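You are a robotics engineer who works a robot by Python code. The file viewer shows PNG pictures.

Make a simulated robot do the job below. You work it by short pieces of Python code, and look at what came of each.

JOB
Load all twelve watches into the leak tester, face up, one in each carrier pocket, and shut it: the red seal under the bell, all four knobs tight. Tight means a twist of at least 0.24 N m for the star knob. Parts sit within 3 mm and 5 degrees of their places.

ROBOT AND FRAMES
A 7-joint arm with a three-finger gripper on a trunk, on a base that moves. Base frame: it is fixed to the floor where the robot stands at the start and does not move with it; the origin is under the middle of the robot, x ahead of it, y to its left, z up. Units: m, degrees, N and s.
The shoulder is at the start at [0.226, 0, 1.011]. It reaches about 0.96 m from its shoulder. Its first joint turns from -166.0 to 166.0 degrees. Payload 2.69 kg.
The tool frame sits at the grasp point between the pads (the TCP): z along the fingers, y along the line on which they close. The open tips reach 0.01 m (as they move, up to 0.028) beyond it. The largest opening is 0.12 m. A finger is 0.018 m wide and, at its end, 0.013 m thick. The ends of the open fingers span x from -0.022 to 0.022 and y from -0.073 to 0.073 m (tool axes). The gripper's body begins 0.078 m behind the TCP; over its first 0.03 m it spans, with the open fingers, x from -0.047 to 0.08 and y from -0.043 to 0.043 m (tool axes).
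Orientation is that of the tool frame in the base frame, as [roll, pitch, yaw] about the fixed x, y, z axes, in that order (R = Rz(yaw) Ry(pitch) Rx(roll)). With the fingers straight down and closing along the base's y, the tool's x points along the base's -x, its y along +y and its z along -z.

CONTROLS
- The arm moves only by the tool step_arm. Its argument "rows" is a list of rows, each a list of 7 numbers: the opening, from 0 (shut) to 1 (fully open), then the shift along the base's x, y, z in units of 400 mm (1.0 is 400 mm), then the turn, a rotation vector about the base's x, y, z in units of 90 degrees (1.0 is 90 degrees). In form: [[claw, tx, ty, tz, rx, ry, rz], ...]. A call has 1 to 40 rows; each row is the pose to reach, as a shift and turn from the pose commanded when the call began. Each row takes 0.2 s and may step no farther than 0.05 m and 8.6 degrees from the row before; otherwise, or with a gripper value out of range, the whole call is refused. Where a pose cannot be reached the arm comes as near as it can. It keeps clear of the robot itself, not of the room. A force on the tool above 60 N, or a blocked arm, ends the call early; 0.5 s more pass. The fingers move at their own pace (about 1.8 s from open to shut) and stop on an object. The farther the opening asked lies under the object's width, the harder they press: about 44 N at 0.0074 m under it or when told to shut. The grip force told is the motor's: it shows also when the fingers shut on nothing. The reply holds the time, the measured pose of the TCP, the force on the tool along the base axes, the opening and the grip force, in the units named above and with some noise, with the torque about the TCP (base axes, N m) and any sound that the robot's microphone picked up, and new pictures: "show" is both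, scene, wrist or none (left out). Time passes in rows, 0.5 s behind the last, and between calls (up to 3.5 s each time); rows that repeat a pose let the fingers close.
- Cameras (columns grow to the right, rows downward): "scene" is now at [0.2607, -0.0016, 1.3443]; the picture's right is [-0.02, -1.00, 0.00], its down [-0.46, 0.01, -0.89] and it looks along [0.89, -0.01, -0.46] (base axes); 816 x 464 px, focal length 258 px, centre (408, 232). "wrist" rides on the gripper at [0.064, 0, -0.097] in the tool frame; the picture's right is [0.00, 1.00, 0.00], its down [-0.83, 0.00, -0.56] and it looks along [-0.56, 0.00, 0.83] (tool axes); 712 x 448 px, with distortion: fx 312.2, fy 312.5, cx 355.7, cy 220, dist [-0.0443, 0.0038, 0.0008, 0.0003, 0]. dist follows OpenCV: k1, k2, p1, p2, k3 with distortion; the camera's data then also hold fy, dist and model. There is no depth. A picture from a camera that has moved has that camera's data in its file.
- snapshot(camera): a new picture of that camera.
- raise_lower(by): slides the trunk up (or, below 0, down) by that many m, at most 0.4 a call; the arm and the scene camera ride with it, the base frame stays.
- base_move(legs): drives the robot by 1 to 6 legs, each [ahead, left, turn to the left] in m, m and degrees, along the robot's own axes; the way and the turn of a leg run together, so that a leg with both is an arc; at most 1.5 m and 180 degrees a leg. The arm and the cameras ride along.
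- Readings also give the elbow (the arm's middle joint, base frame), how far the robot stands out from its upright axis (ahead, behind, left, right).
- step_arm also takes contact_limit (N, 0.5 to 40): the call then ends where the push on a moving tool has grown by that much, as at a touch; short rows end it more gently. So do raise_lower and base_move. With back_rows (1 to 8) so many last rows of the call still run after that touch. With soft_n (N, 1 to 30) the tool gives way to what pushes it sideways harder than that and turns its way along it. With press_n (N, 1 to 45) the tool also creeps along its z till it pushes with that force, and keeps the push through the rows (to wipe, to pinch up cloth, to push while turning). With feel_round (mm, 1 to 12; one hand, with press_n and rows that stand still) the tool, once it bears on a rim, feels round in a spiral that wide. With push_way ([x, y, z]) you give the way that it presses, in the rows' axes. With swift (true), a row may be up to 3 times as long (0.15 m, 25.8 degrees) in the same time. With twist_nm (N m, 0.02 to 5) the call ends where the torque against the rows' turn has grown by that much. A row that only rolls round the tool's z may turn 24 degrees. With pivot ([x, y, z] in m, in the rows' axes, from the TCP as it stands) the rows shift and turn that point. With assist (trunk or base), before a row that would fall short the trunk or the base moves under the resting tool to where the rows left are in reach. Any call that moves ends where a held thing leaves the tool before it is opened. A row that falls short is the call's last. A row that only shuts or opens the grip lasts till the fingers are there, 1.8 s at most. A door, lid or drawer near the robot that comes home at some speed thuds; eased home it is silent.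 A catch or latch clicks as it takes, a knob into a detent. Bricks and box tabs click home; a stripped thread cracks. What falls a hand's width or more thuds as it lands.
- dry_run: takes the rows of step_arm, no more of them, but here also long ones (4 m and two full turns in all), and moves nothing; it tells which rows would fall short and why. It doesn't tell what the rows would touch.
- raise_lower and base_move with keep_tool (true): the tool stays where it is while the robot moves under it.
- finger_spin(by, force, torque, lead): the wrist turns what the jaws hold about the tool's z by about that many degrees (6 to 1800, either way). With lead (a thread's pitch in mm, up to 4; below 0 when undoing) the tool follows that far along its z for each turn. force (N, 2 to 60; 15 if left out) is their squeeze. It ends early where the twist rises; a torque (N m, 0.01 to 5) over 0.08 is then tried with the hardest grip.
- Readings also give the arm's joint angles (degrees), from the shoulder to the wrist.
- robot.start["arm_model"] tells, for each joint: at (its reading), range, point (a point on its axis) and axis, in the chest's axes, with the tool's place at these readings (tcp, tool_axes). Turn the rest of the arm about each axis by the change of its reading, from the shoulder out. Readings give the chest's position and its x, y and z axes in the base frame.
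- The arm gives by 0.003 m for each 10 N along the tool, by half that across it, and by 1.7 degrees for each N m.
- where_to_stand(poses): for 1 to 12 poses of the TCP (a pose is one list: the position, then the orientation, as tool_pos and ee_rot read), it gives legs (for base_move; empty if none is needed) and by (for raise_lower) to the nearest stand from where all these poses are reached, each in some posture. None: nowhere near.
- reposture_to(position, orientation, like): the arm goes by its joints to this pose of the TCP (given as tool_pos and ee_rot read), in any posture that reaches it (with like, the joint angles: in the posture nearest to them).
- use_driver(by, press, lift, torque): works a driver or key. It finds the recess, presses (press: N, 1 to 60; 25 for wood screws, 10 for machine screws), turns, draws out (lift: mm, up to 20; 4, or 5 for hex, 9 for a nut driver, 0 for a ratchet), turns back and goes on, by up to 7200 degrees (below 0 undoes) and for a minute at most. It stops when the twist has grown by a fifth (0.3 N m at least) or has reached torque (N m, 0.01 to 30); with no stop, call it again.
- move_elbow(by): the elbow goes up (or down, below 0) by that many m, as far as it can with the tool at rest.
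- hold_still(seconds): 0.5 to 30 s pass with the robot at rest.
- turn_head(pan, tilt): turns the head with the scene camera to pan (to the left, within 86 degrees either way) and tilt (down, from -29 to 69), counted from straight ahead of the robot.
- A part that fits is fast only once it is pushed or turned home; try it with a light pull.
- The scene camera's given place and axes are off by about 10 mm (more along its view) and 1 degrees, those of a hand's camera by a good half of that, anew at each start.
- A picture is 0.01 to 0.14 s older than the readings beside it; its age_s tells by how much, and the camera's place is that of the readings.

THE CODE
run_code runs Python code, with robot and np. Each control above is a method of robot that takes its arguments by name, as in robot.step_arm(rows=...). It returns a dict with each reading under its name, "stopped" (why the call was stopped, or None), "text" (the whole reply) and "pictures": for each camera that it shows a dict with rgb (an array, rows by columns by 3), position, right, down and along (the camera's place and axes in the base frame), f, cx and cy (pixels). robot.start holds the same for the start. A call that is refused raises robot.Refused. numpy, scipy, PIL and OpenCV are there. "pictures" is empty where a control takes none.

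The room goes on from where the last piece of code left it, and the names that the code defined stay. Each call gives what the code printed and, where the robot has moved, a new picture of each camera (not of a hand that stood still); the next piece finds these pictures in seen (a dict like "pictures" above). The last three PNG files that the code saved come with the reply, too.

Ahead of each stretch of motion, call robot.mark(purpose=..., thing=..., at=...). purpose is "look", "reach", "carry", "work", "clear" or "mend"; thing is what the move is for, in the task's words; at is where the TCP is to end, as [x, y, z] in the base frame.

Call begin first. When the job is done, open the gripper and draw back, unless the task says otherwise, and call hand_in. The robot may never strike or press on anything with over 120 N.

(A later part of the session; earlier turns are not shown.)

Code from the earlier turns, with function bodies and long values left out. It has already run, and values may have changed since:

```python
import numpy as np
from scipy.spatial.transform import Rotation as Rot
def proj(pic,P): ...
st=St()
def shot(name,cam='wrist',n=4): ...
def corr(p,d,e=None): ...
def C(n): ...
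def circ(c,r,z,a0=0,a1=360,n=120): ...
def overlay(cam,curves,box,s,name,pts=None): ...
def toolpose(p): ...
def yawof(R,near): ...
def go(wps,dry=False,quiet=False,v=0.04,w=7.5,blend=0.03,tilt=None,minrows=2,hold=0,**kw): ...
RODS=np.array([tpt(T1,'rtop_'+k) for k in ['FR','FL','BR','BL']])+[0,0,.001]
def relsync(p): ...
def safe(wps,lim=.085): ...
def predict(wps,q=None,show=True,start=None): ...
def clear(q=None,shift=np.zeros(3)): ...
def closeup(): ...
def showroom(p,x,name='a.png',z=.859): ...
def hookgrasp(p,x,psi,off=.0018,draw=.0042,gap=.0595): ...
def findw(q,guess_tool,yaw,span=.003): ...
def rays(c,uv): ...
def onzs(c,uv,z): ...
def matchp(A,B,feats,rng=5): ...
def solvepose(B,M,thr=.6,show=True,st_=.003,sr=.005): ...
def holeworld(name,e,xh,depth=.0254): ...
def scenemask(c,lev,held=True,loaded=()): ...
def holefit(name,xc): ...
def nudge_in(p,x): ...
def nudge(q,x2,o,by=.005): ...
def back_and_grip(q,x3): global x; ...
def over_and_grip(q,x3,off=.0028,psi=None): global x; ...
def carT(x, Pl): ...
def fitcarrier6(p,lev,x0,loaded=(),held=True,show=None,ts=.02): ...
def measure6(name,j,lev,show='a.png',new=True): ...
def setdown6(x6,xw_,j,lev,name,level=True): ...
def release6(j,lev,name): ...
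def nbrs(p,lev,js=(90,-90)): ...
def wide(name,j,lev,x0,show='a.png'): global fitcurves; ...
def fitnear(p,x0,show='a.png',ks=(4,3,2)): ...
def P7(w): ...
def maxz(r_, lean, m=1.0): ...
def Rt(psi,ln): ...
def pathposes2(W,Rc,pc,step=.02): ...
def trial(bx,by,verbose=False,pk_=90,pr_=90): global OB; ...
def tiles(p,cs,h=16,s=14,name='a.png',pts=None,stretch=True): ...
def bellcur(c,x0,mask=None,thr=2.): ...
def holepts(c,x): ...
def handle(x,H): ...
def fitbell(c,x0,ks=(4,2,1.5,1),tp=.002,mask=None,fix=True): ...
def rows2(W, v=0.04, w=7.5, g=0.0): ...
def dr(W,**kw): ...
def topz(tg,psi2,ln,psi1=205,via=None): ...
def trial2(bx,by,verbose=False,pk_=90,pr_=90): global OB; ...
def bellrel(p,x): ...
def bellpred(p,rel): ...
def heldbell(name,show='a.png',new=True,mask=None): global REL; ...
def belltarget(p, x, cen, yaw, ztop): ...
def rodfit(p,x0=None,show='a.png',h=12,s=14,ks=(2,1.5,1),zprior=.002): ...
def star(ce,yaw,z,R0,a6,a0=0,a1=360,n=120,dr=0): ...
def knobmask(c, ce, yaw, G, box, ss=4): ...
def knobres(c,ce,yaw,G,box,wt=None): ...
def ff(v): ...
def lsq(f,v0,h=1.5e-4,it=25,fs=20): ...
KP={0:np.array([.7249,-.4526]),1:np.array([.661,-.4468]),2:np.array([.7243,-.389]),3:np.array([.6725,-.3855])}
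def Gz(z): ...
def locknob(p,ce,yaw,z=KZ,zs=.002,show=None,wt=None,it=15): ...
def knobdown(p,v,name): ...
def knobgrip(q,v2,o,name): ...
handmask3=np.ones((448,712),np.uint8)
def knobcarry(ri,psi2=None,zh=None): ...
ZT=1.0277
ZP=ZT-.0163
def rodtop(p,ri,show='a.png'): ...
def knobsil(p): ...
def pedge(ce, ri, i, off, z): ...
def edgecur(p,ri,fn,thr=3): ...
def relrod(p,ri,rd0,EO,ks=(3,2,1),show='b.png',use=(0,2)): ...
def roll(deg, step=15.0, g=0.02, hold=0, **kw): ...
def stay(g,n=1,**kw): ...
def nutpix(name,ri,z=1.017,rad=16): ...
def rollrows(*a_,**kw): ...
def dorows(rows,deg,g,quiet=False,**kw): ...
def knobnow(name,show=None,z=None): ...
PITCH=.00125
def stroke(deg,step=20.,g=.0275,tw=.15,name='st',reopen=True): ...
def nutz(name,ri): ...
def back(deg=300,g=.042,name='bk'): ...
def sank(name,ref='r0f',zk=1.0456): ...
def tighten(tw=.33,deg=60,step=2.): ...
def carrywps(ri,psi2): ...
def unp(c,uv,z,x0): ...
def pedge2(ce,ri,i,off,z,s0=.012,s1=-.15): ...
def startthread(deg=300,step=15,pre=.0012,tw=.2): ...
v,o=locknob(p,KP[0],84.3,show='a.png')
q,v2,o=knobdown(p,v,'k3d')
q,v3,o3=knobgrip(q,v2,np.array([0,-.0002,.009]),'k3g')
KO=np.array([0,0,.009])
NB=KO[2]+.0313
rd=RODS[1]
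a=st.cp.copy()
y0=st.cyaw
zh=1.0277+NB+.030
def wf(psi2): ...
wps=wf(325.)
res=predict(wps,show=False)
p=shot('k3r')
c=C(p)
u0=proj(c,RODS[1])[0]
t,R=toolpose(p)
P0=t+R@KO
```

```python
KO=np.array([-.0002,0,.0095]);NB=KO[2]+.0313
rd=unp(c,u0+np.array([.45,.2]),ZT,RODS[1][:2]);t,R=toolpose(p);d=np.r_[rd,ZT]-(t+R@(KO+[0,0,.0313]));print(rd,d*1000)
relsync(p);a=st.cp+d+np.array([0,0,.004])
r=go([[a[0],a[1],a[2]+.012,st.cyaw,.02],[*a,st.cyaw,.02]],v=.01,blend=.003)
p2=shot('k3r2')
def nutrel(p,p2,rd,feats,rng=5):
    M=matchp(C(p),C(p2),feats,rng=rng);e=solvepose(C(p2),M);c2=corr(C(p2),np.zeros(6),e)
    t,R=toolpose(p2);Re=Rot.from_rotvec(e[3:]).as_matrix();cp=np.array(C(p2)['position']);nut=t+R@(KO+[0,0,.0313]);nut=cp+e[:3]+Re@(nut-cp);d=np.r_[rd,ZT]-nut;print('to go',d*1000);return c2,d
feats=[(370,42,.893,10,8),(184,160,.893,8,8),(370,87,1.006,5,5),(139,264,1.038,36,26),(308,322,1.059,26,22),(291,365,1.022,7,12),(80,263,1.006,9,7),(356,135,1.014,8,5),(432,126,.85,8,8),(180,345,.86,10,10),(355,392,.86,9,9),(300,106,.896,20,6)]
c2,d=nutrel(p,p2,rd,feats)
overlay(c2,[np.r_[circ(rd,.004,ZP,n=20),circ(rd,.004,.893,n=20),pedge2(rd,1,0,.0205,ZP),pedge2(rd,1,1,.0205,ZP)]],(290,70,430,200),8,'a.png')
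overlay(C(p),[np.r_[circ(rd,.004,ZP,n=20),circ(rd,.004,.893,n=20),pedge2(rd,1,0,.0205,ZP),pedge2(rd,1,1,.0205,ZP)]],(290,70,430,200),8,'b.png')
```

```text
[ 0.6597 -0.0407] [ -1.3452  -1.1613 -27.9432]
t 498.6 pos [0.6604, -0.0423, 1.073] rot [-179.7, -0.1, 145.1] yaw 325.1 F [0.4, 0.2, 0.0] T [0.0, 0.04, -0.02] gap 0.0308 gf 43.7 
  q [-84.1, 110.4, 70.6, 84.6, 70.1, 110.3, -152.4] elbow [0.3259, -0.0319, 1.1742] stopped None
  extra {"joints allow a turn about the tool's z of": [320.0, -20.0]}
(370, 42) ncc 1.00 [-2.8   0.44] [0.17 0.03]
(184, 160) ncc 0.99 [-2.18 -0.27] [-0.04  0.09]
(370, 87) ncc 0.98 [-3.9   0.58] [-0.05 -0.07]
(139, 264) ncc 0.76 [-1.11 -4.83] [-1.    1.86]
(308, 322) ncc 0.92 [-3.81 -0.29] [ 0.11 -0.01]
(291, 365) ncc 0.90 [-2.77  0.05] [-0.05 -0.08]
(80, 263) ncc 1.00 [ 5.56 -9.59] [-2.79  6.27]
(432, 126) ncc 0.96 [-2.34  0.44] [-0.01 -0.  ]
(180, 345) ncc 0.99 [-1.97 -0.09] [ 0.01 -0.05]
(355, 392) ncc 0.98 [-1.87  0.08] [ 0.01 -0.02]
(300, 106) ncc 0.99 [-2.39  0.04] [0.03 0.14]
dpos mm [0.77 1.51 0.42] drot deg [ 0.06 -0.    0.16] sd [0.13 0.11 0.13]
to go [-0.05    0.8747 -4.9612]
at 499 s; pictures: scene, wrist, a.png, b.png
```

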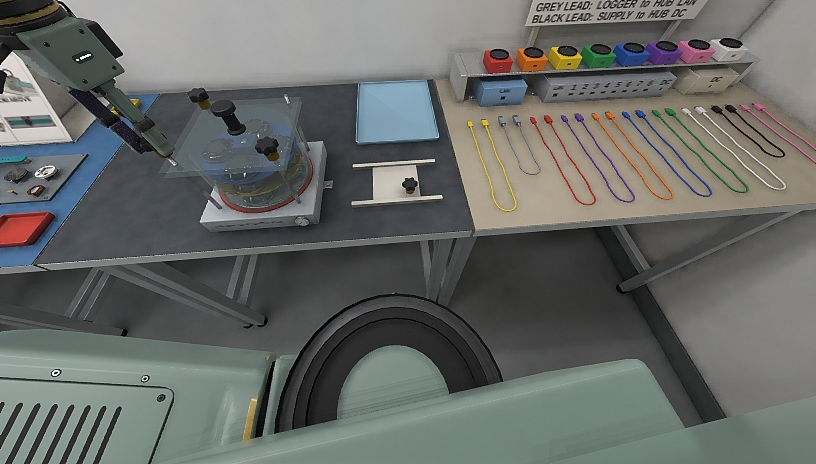

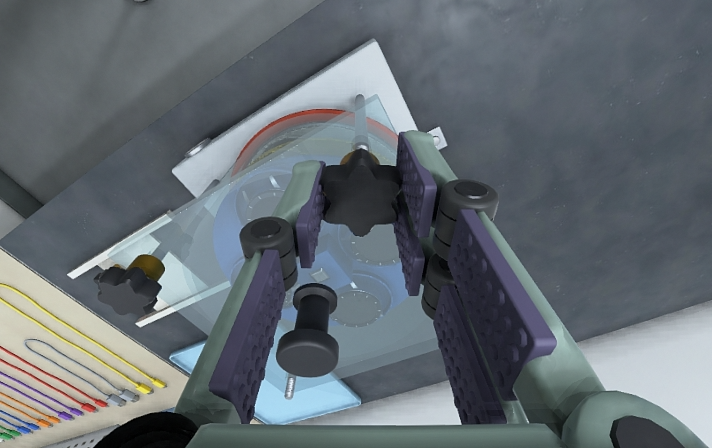

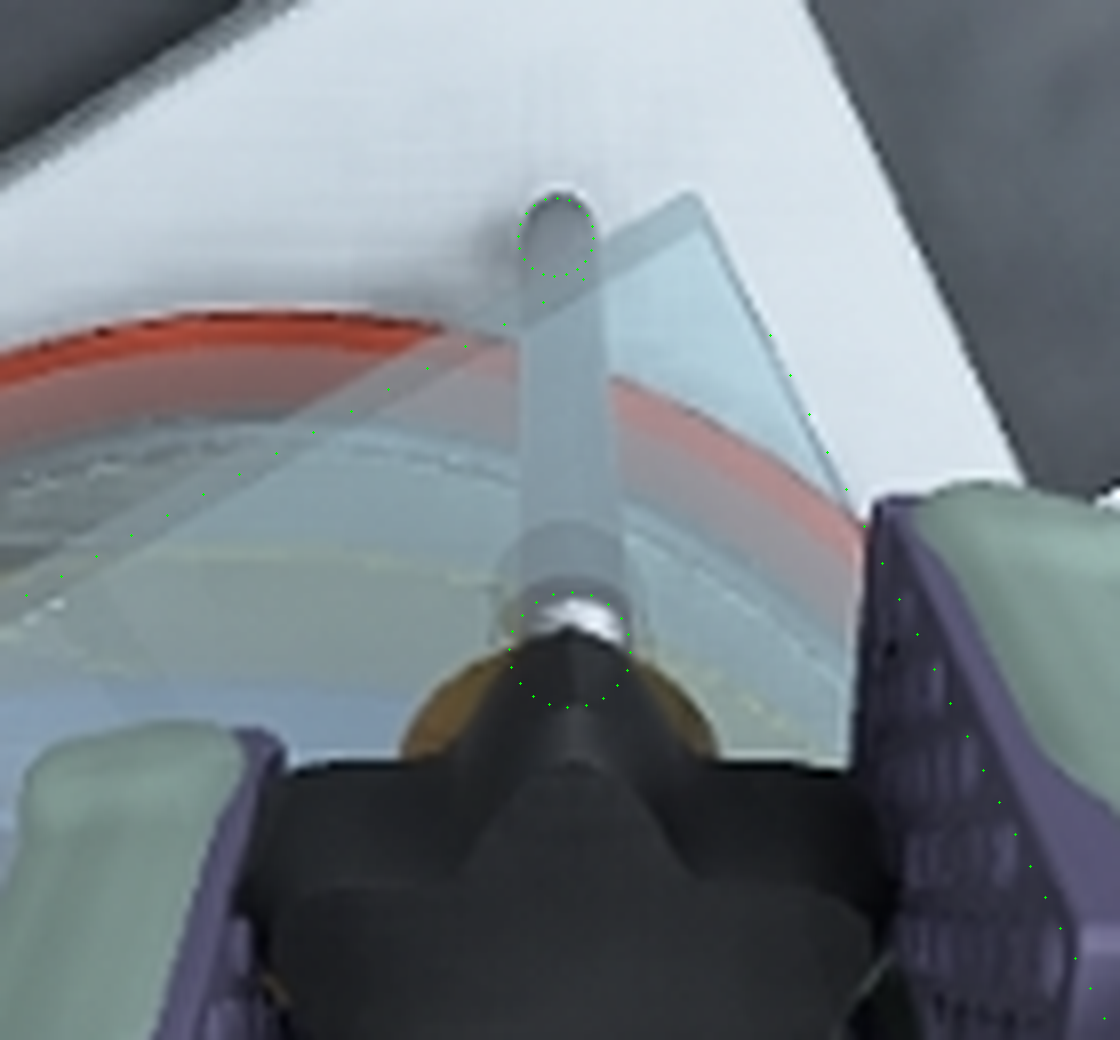

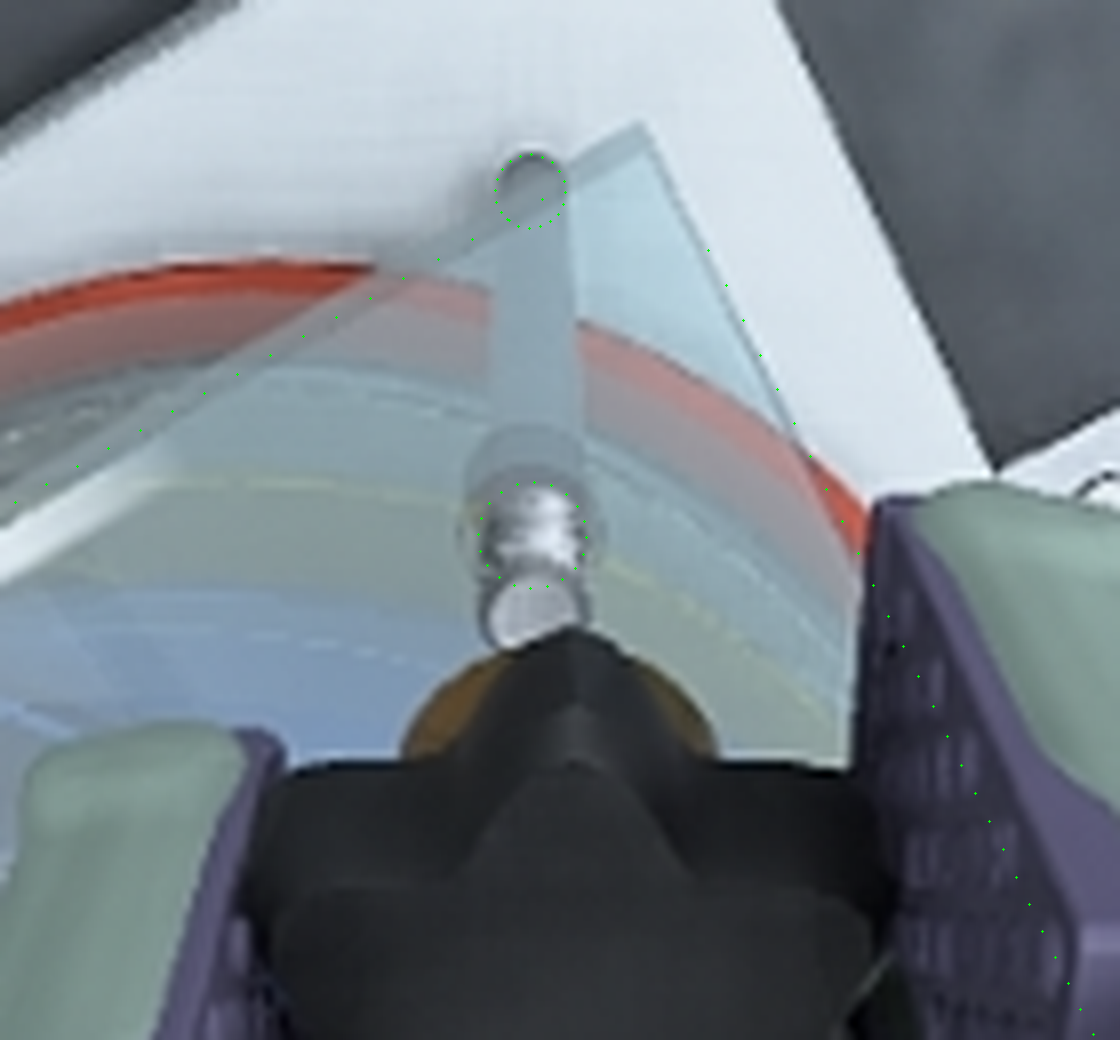

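```python
z0=st.cp[2];a=st.cp+np.array([d[0],d[1],-.002]);b=a+np.array([0,0,-.018])
r=go([[*a,st.cyaw,.02],[*b,st.cyaw,.02]],v=.0016,blend=.0005,contact_limit=4);print((z0-st.cp[2])*1000)
```

```text
t 501.5 pos [0.6596, -0.0419, 1.058] rot [-179.8, -0.1, 145.1] yaw 325.1 F [0.5, -0.2, -0.1] T [0.05, -0.02, 0.03] gap 0.031 gf 42.8 
  q [-85.7, 112.4, 74.5, 86.3, 67.7, 105.9, -151.5] elbow [0.3158, -0.0338, 1.1831] stopped stopped in row 12: the force on the tool changed by as much as was asked; the commanded pose now lies on the row's line, as far along as the tool got
  extra {"joints allow a turn about the tool's z of": [320.0, -10.0], 'stopped in row 12': "the force on the tool changed by as much as was asked; the commanded pose now lies on the row's line, as far along as the tool got"}
14.979544351721552
at 502 s; pictures: scene, wrist
```

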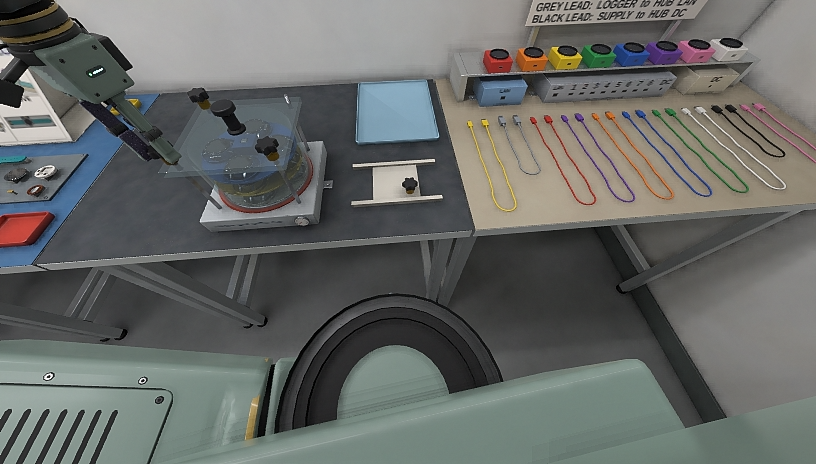

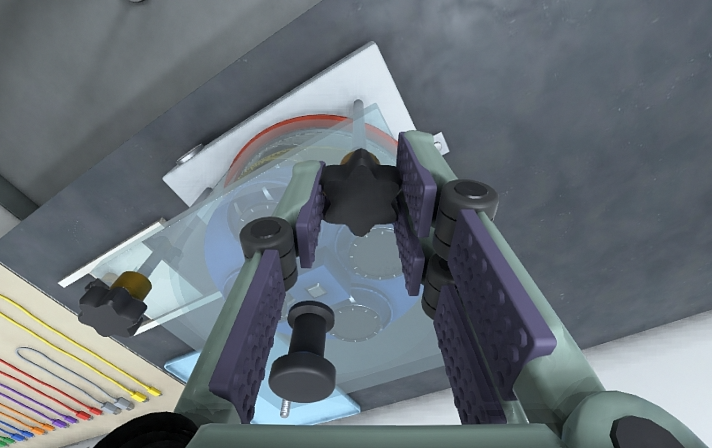

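```python
robot.mark(purpose='work',thing='star knob',at=[*st.cp[:2],1.052])
r=startthread()
if r['stopped'] is None and np.linalg.norm(r['force'])<9:
    o=back(300);r=stroke(300,step=20);print(clear())
```

```text
t 506.1 pos [0.6597, -0.0417, 1.0569] rot [-179.9, 0.0, -155.2] yaw 24.8 F [0.1, -2.3, 2.3] T [0.0, 0.0, 0.03] gap 0.031 gf 43.6 
  q [-84.1, 107.5, 69.5, 86.3, 72.6, 110.7, 146.9] elbow [0.3276, -0.0244, 1.1522] stopped None
  extra {"joints allow a turn about the tool's z of": [20.0, -60.0]}
turned 300
knob [  0.6602  -0.0418 -34.9551   1.0471] in tool [-0.6  0.3  8.5] yaw off -0.5
[-86.4, 112.8, 74.9, 87.2, 67.5, 104.7, -151.9] [-0.3, -0.5, 0.4]
grip 0.0307 16.5 [1.3, 2.6, 0.7]
t 514.1 pos [0.6583, -0.0436, 1.0543] rot [-179.9, 0.1, -155.0] yaw 25.0 F [0.8, -0.2, 0.9] T [-0.2, 0.02, 0.05] gap 0.0307 gf 16.6 
  q [-84.7, 107.8, 70.2, 87.2, 72.1, 109.5, 146.5] elbow [0.3214, -0.025, 1.1578] stopped None
  extra {"joints allow a turn about the tool's z of": [20.0, -50.0]}
turned 300
[0.361 0.225]
at 514 s; pictures: scene, wrist
```

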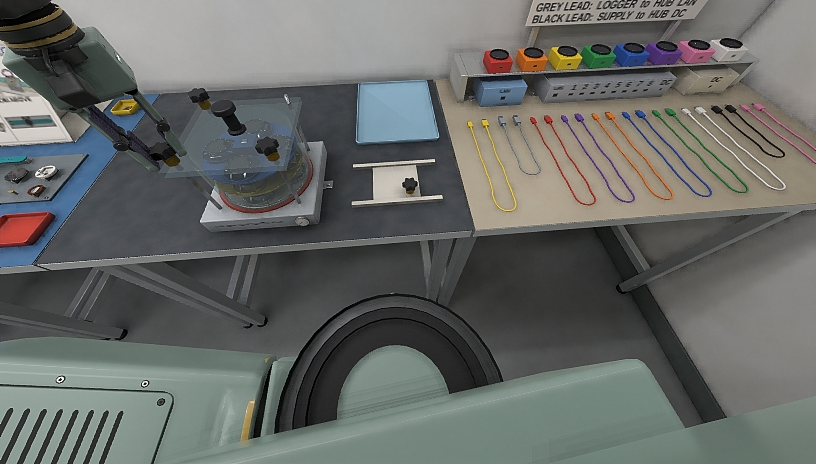

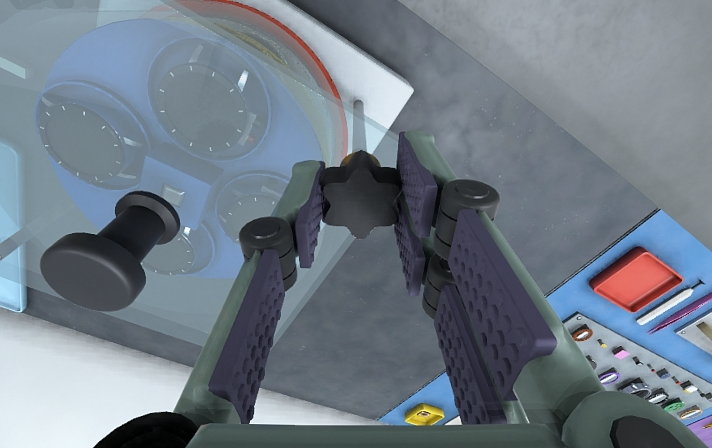

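```python
for stp,tw in [(20,.15),(14,.13),(9,.12)]:
    o=back(300);r=stroke(300,step=stp,tw=tw)
    if r['stopped'] is not None or np.linalg.norm(r['force'])>10: break
```

```text
knob [  0.6593  -0.0425 -34.7156   1.0464] in tool [-0.1 -0.3  8.9] yaw off 0.1
[-86.0, 112.4, 74.6, 86.7, 67.7, 105.4, -151.7] [0.5, -0.2, 0.7]
grip 0.0307 14.1 [-0.3, -0.5, -0.2]
t 522.3 pos [0.66, -0.0421, 1.0532] rot [-179.9, 0.0, -155.1] yaw 24.9 F [-0.3, 0.4, -0.3] T [-0.01, 0.0, 0.03] gap 0.0307 gf 13.3 
  q [-84.5, 107.4, 70.1, 87.0, 72.4, 109.9, 146.7] elbow [0.3231, -0.0274, 1.1554] stopped None
  extra {"joints allow a turn about the tool's z of": [20.0, -50.0]}
turned 300
knob [  0.6595  -0.0413 -35.3061   1.044 ] in tool [-0.4  0.6  8.7] yaw off -0.5
[-86.5, 113.3, 75.5, 86.9, 66.6, 104.3, -151.4] [0.4, 0.2, 0.0]
grip 0.0313 12.3 [1.2, 0.4, 0.0]
t 531.5 pos [0.6603, -0.0416, 1.0525] rot [-179.9, -0.1, -155.0] yaw 25.0 F [-0.8, -2.9, -0.6] T [0.03, -0.01, 0.01] gap 0.0313 gf 13.1 
  q [-84.9, 108.6, 71.2, 86.8, 71.2, 108.8, 147.1] elbow [0.3215, -0.0269, 1.1614] stopped None
  extra {"joints allow a turn about the tool's z of": [20.0, -50.0]}
turned 300
knob [  0.6596  -0.0414 -35.2911   1.044 ] in tool [ 0.6 -0.1  8.9] yaw off -0.6
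[-86.3, 113.0, 75.6, 87.0, 67.1, 104.3, -151.6] [0.5, -1.2, 0.3]
grip 0.0314 15.8 [0.1, 0.5, 0.1]
t 542.5 pos [0.6595, -0.041, 1.0531] rot [-179.8, 0.1, -102.4] yaw 77.6 F [-0.3, -0.6, 0.6] T [-0.01, 0.01, -0.12] gap 0.0314 gf 15.5 
  q [-85.4, 109.2, 72.0, 87.3, 70.7, 107.6, 94.6] elbow [0.3187, -0.028, 1.1663] stopped stopped in row 30: the torque grew by the amount asked; the commanded pose is now the measured one
  extra {"joints allow a turn about the tool's z of": [80.0, -40.0], 'stopped in row 30': 'the torque grew by the amount asked; the commanded pose is now the measured one'}
turned 248
at 543 s; pictures: scene, wrist
```

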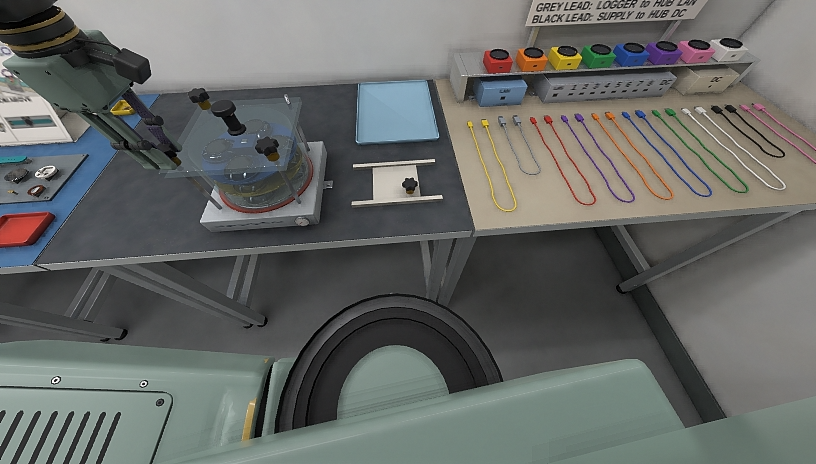

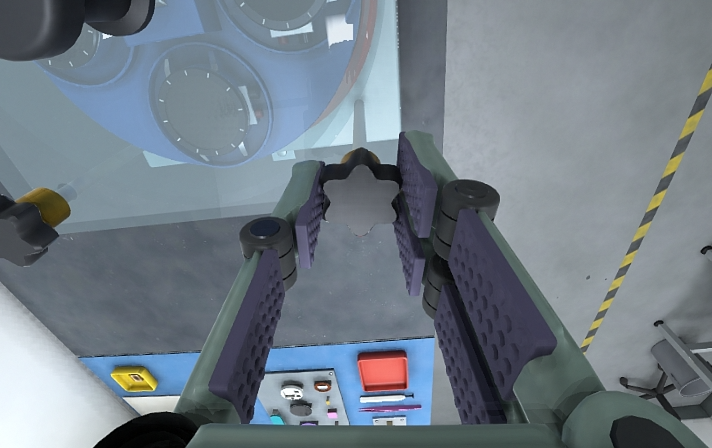

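```python
def tighten2(T=.34,deg=70,step=2.):
    r=stay(.02,2);b=r['torque'][2];print('grip',r['finger_gap'],r['grasp_force'],r['force'],r['torque'])
    tw=T-min(b,0.)
    y0=st.cyaw;r=dorows(rollrows(deg,step,.02,dz=-PITCH*deg/360,ease=False),deg,.02,twist_nm=tw);print('asked %.2f turned %.1f'%(tw,y0-st.cyaw));return r
r=tighten2(deg=64);print(r['text'])
```

```text
grip 0.0314 42.1 [-0.1, -1.0, 0.4] [0.07, -0.04, 0.05]
t 546.0 pos [0.6595, -0.0409, 1.0531] rot [-179.9, -0.1, -111.0] yaw 69.0 F [-2.5, 0.5, 0.0] T [-0.43, -0.07, -0.06] gap 0.0308 gf 42.5 
  q [-84.9, 108.4, 71.3, 87.1, 71.4, 108.6, 103.0] elbow [0.3207, -0.0285, 1.1607] stopped stopped in row 6: the torque grew by the amount asked; the commanded pose is now the measured one
  extra {"joints allow a turn about the tool's z of": [70.0, -50.0], 'stopped in row 6': 'the torque grew by the amount asked; the commanded pose is now the measured one'}
asked 0.34 turned 8.6
clock: 546.0
tool_pos: [0.6595, -0.0409, 1.0531]
ee_rot: [-179.9, -0.1, -111.0]
force: [-2.5, 0.5, 0.0]
torque: [-0.43, -0.07, -0.06]
finger_gap: 0.0308
grasp_force: 42.5
joint angles: [-84.9, 108.4, 71.3, 87.1, 71.4, 108.6, 103.0]
elbow: [0.3207, -0.0285, 1.1607]
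joints allow a turn about the tool's z of: [70.0, -50.0]
trunk travel left (down, up): [-0.614, -0.001]
robot x, y, heading: [0.0328, -0.3603, 0.6]
stands out: [0.677, 0.306, 0.406, 0.306]
chest position: [0.1594, -0.36, 1.0381]
chest axes: [[1.0, 0.0046, 0.0], [-0.0046, 1.0, 0.0], [0.0, 0.0, 1.0]]
head pan, tilt: [-9.9, 58.0]
stopped in row 6: the torque grew by the amount asked; the commanded pose is now the measured one
at 546 s; pictures: scene, wrist
```

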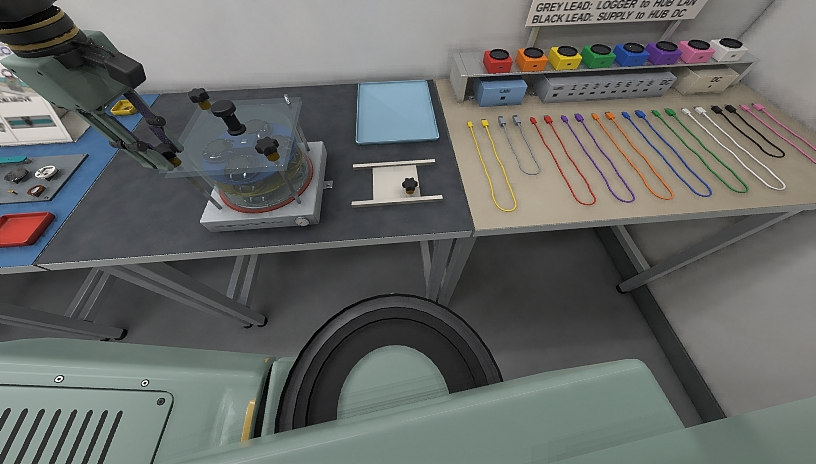

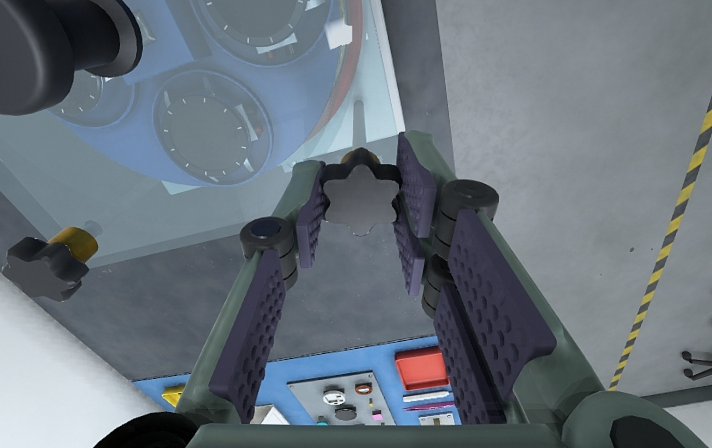

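```python
def wind(deg,hold=3):
    rows=rollrows(deg,deg/2,.02,ease=False);rows+= [rows[-1]]*hold
    y0=st.cyaw;r=dorows(rows,deg,.02,quiet=True);print('turned %.2f'%(y0-st.cyaw),'F',r['force'],'T',r['torque'],r['joint angles'][6],[k for k in r if 'mean' in k or 'sound' in k]);return r
r=wind(1.0);print(r['text'])
```

```text
turned 0.18 F [0.1, -0.4, -0.4] T [0.01, 0.6, 0.25] 103.2 ['mean force']
clock: 547.1
tool_pos: [0.6596, -0.0409, 1.0531]
ee_rot: [-179.8, -0.3, -111.2]
force: [0.1, -0.4, -0.4]
mean force: [-0.95, -0.57, -0.17]
torque: [0.01, 0.6, 0.25]
finger_gap: 0.0312
grasp_force: 42.6
joint angles: [-84.9, 108.4, 71.2, 87.0, 71.4, 108.7, 103.2]
elbow: [0.3212, -0.0255, 1.1608]
joints allow a turn about the tool's z of: [70.0, -50.0]
trunk travel left (down, up): [-0.614, -0.001]
robot x, y, heading: [0.0328, -0.3603, 0.6]
stands out: [0.677, 0.306, 0.406, 0.306]
chest position: [0.1595, -0.3601, 1.038]
chest axes: [[1.0, 0.0046, -0.0001], [-0.0046, 1.0, 0.0], [0.0001, 0.0, 1.0]]
head pan, tilt: [-9.9, 58.0]
at 547 s; pictures: scene, wrist
```

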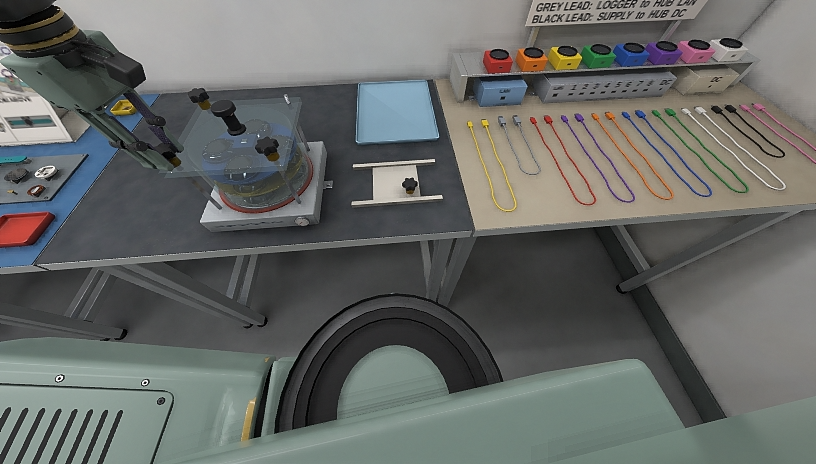

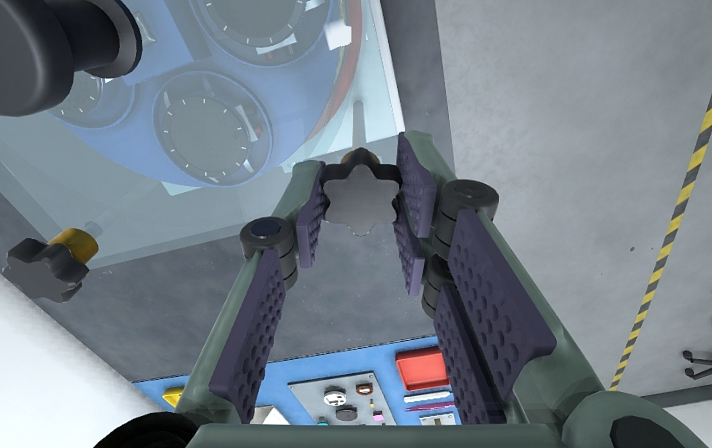

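```python
a=st.cp.copy();y0=st.cyaw
wps=[[a[0],a[1],a[2]+.04,y0,.042],[.655,-.11,1.11,y0+22,.042],[.655,-.28,1.10,y0+72,.04],[.66,-.41,1.02,y0+117,.04],[*KP[1],.975,204.5,.04],[*KP[1],.935,204.5,.04]]
safe(wps,.08);go(wps,dry=True,blend=.02)
robot.mark(purpose='clear',thing='star knob',at=[a[0],a[1],a[2]+.04])
r=stay(.042);print(r['finger_gap'],r['force'])
robot.mark(purpose='reach',thing='star knob',at=[*KP[1],.894])
r=go(wps,blend=.02)
p=shot('k4h');v,o=locknob(p,KP[1],84.3,show='a.png')
```

```text
predicted clearance 0.143 end q [-50. 107.  79. 118.  70.  91. -94.]
22 rows; dry: every row is in reach
0.0417 [-0.7, 0.7, -0.1]
t 553.4 pos [0.6618, -0.4493, 0.9359] rot [-179.6, 0.0, 23.7] yaw 203.7 F [1.1, -0.4, -0.6] T [0.01, 0.0, 0.0] gap 0.0399 gf 0.0 
  q [-49.9, 110.5, 81.0, 117.5, 67.6, 88.6, -92.4] elbow [0.5025, -0.1277, 1.168] stopped None
  extra {"joints allow a turn about the tool's z of": [270.0, -80.0]}
knob [ 0.6611 -0.4467 84.898   0.8824] in tool [ 1.   0.  52.2] yaw off 0.9
at 553 s; pictures: scene, wrist, a.png
```

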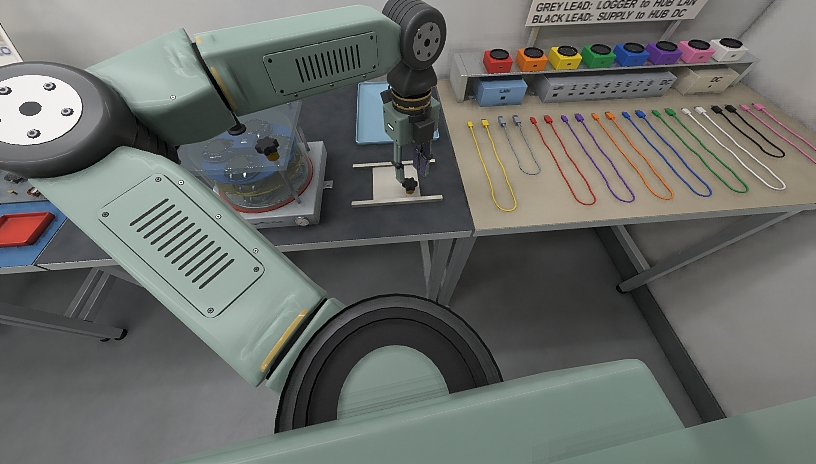

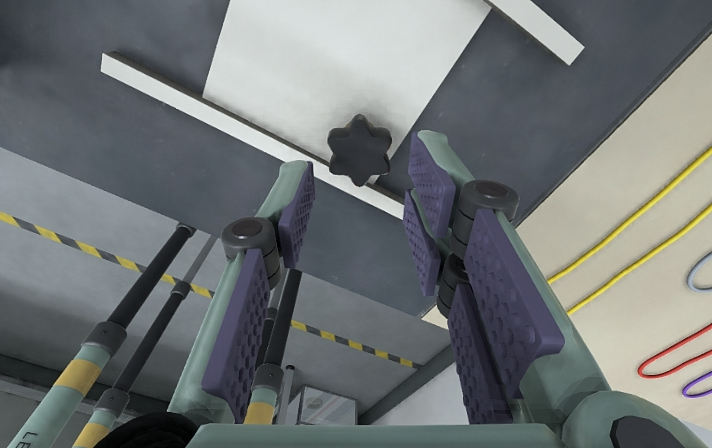

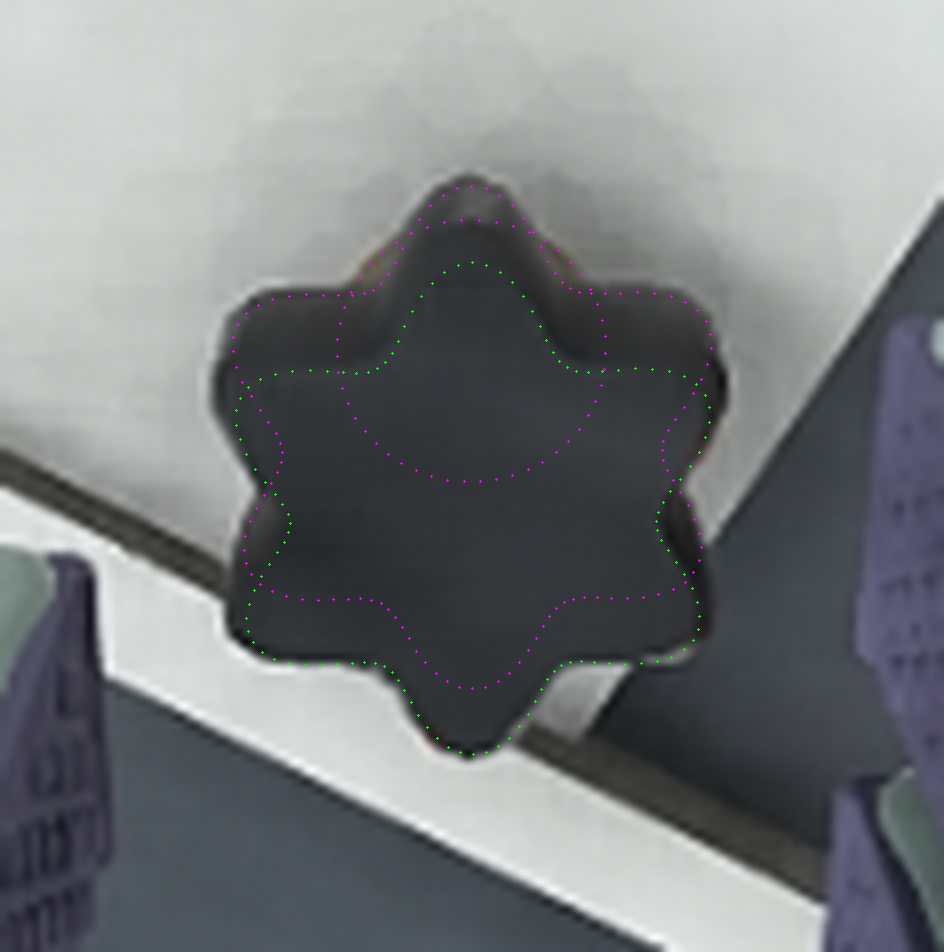

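```python
q,v2,o=knobdown(p,v,'k4d')
```

```text
knob [ 0.6641 -0.4468 83.7999  0.8857] in tool [ 2.6 -0.8  7.7] yaw off -0.7
[-0.2, -0.3, 0.0] [0.203 0.129]
at 555 s; pictures: scene, wrist, a.png
```

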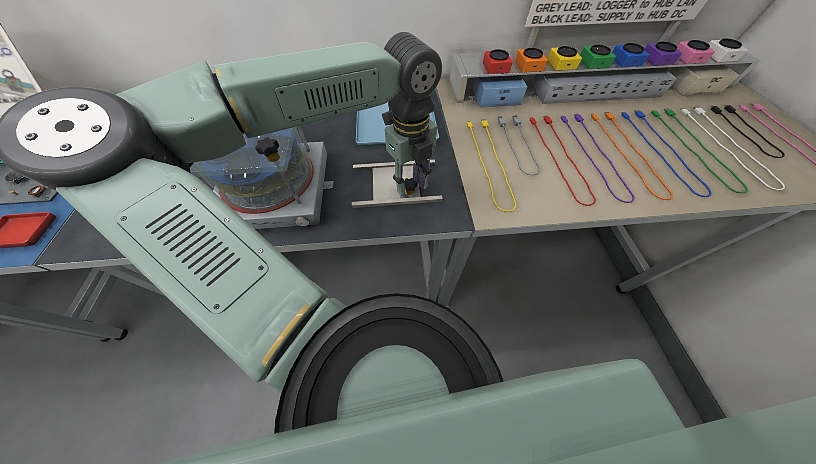

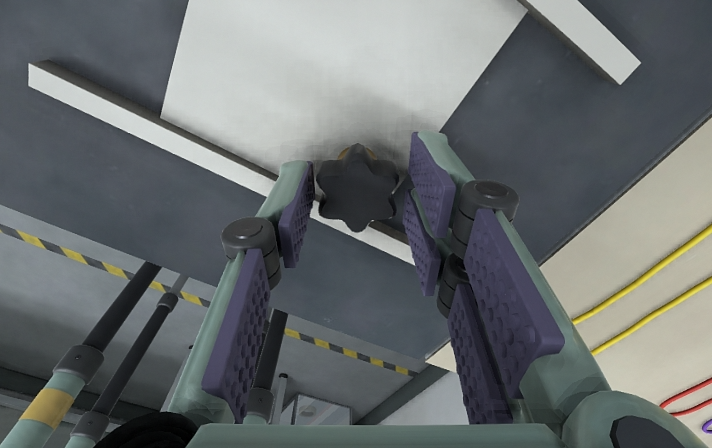

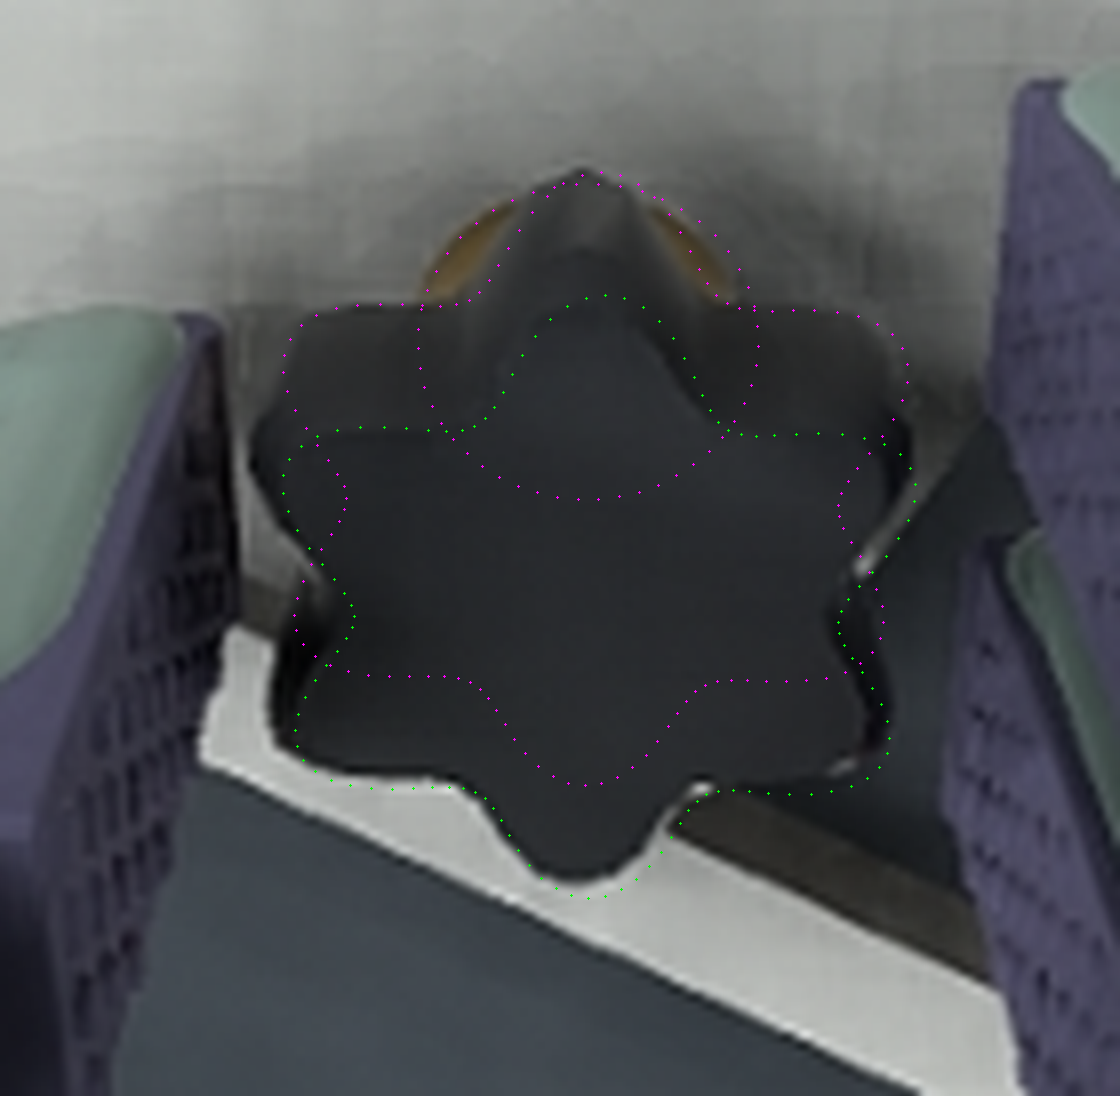

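```python
q,v3,o3=knobgrip(q,v2,np.array([.0019,-.0012,.009]),'k4g')
rd=RODS[2];a=st.cp.copy();y0=st.cyaw;zh=1.0277+NB+.030
def wf(psi2): return [[a[0],a[1],a[2]+.06,y0,.02],[.71,-.385,1.06,y0*.65+psi2*.35,.02],[.775,-.29,1.108,y0*.3+psi2*.7,.02],[*rd[:2],1.108,psi2,.02],[*rd[:2],zh,psi2,.02]]
for ps in (305,315):
    wps=wf(ps);res=predict(wps,show=False);print(res[-1][0].round(0),np.min([c for _,c in res]));go(wps,dry=True,blend=.02)
```

```text
gap 0.0313 41.6 [-0.7, -0.8, -0.6]
knob [ 0.6628 -0.4462 83.1946  0.8854] in tool [0.7 0.3 9.5] yaw off -1.3
[ -52.  118.   81.   67.   66.  108. -146.] 0.135
17 rows; dry: every row is in reach
[ -52.  118.   81.   67.   66.  108. -156.] 0.135
18 rows; dry: every row is in reach
at 557 s; pictures: scene, wrist, a.png
```

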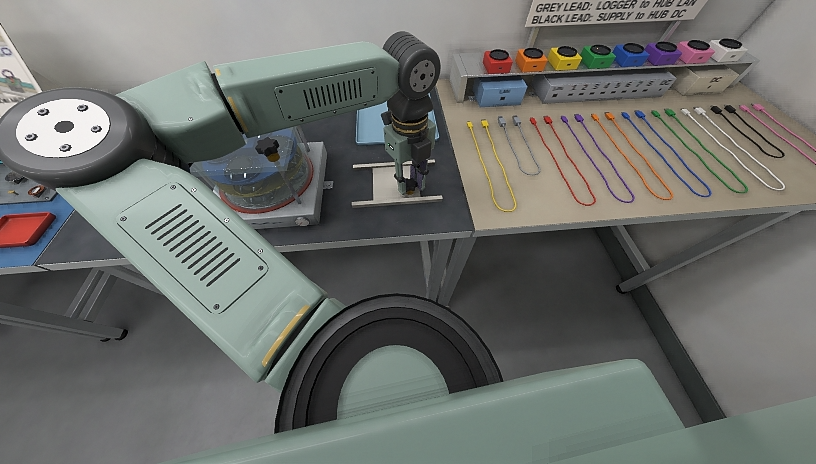

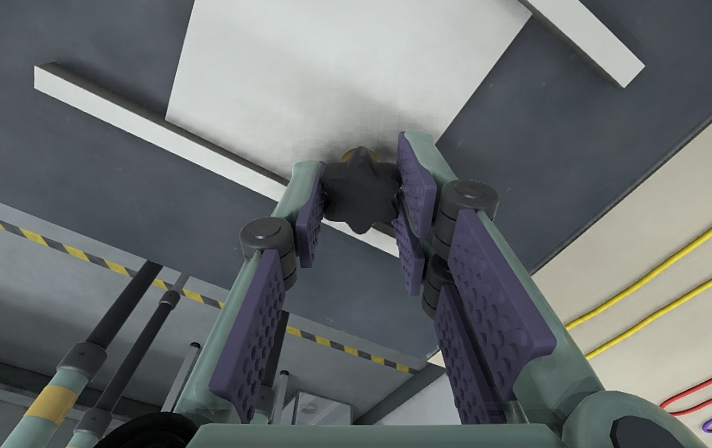

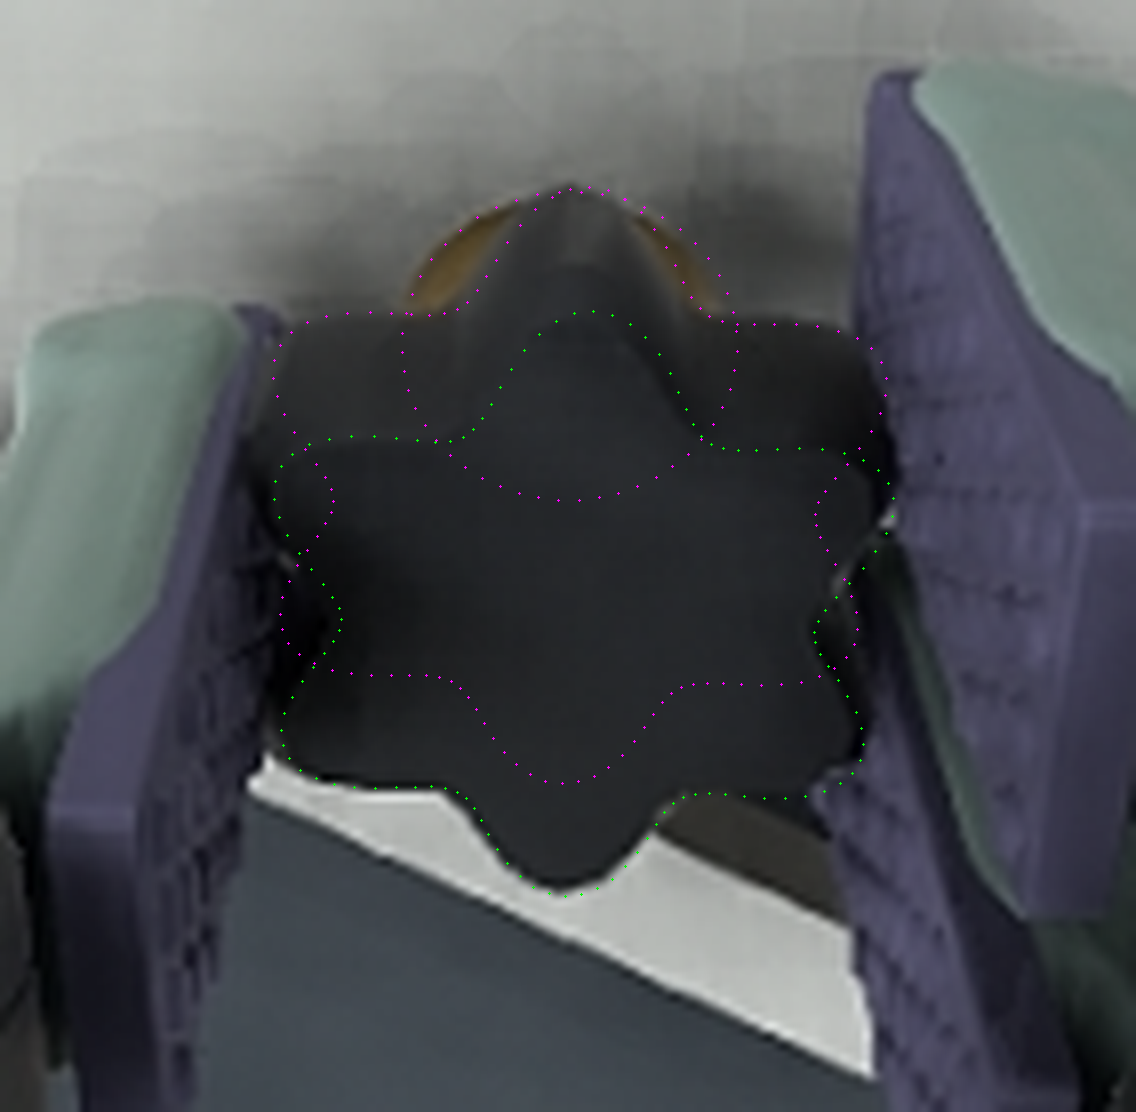

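```python
KO=np.array([.0006,0,.0095]);wps=wf(307.);safe(wps,.08)
robot.mark(purpose='carry',thing='star knob',at=[*wps[-1][:2],1.0277+NB-.011])
r=go(wps,blend=.02)
p=shot('k4r');c=C(p);u0=proj(c,RODS[2])[0];print(u0)
overlay(c,[np.r_[circ(RODS[2],.003,ZT,n=30),circ(RODS[2],.004,ZP,n=30),circ(RODS[2],.004,.893,n=30)]],(310,80,410,190),10,'a.png')
t,R=toolpose(p);P0=t+R@KO;v4,o4=locknob(p,P0[:2],yawof(R,0),P0[2],show='b.png',wt=handmask3)
```

```text
predicted clearance 0.135 end q [ -52.  118.   81.   67.   66.  108. -148.]
t 560.7 pos [0.806, -0.2177, 1.1008] rot [-179.9, 0.1, 126.7] yaw 306.7 F [-0.2, 0.2, -0.2] T [-0.01, 0.01, 0.0] gap 0.0313 gf 41.3 
  q [-52.7, 120.9, 85.3, 66.6, 62.4, 105.5, -145.6] elbow [0.4738, -0.1368, 1.2243] stopped None
  extra {"joints allow a turn about the tool's z of": [320.0, -20.0]}
[360.1541 146.9747]
knob [  0.8058  -0.218  -53.6665   1.0902] in tool [ 0.4  0.1 10.4] yaw off -0.6
at 561 s; pictures: scene, wrist, a.png, b.png
```

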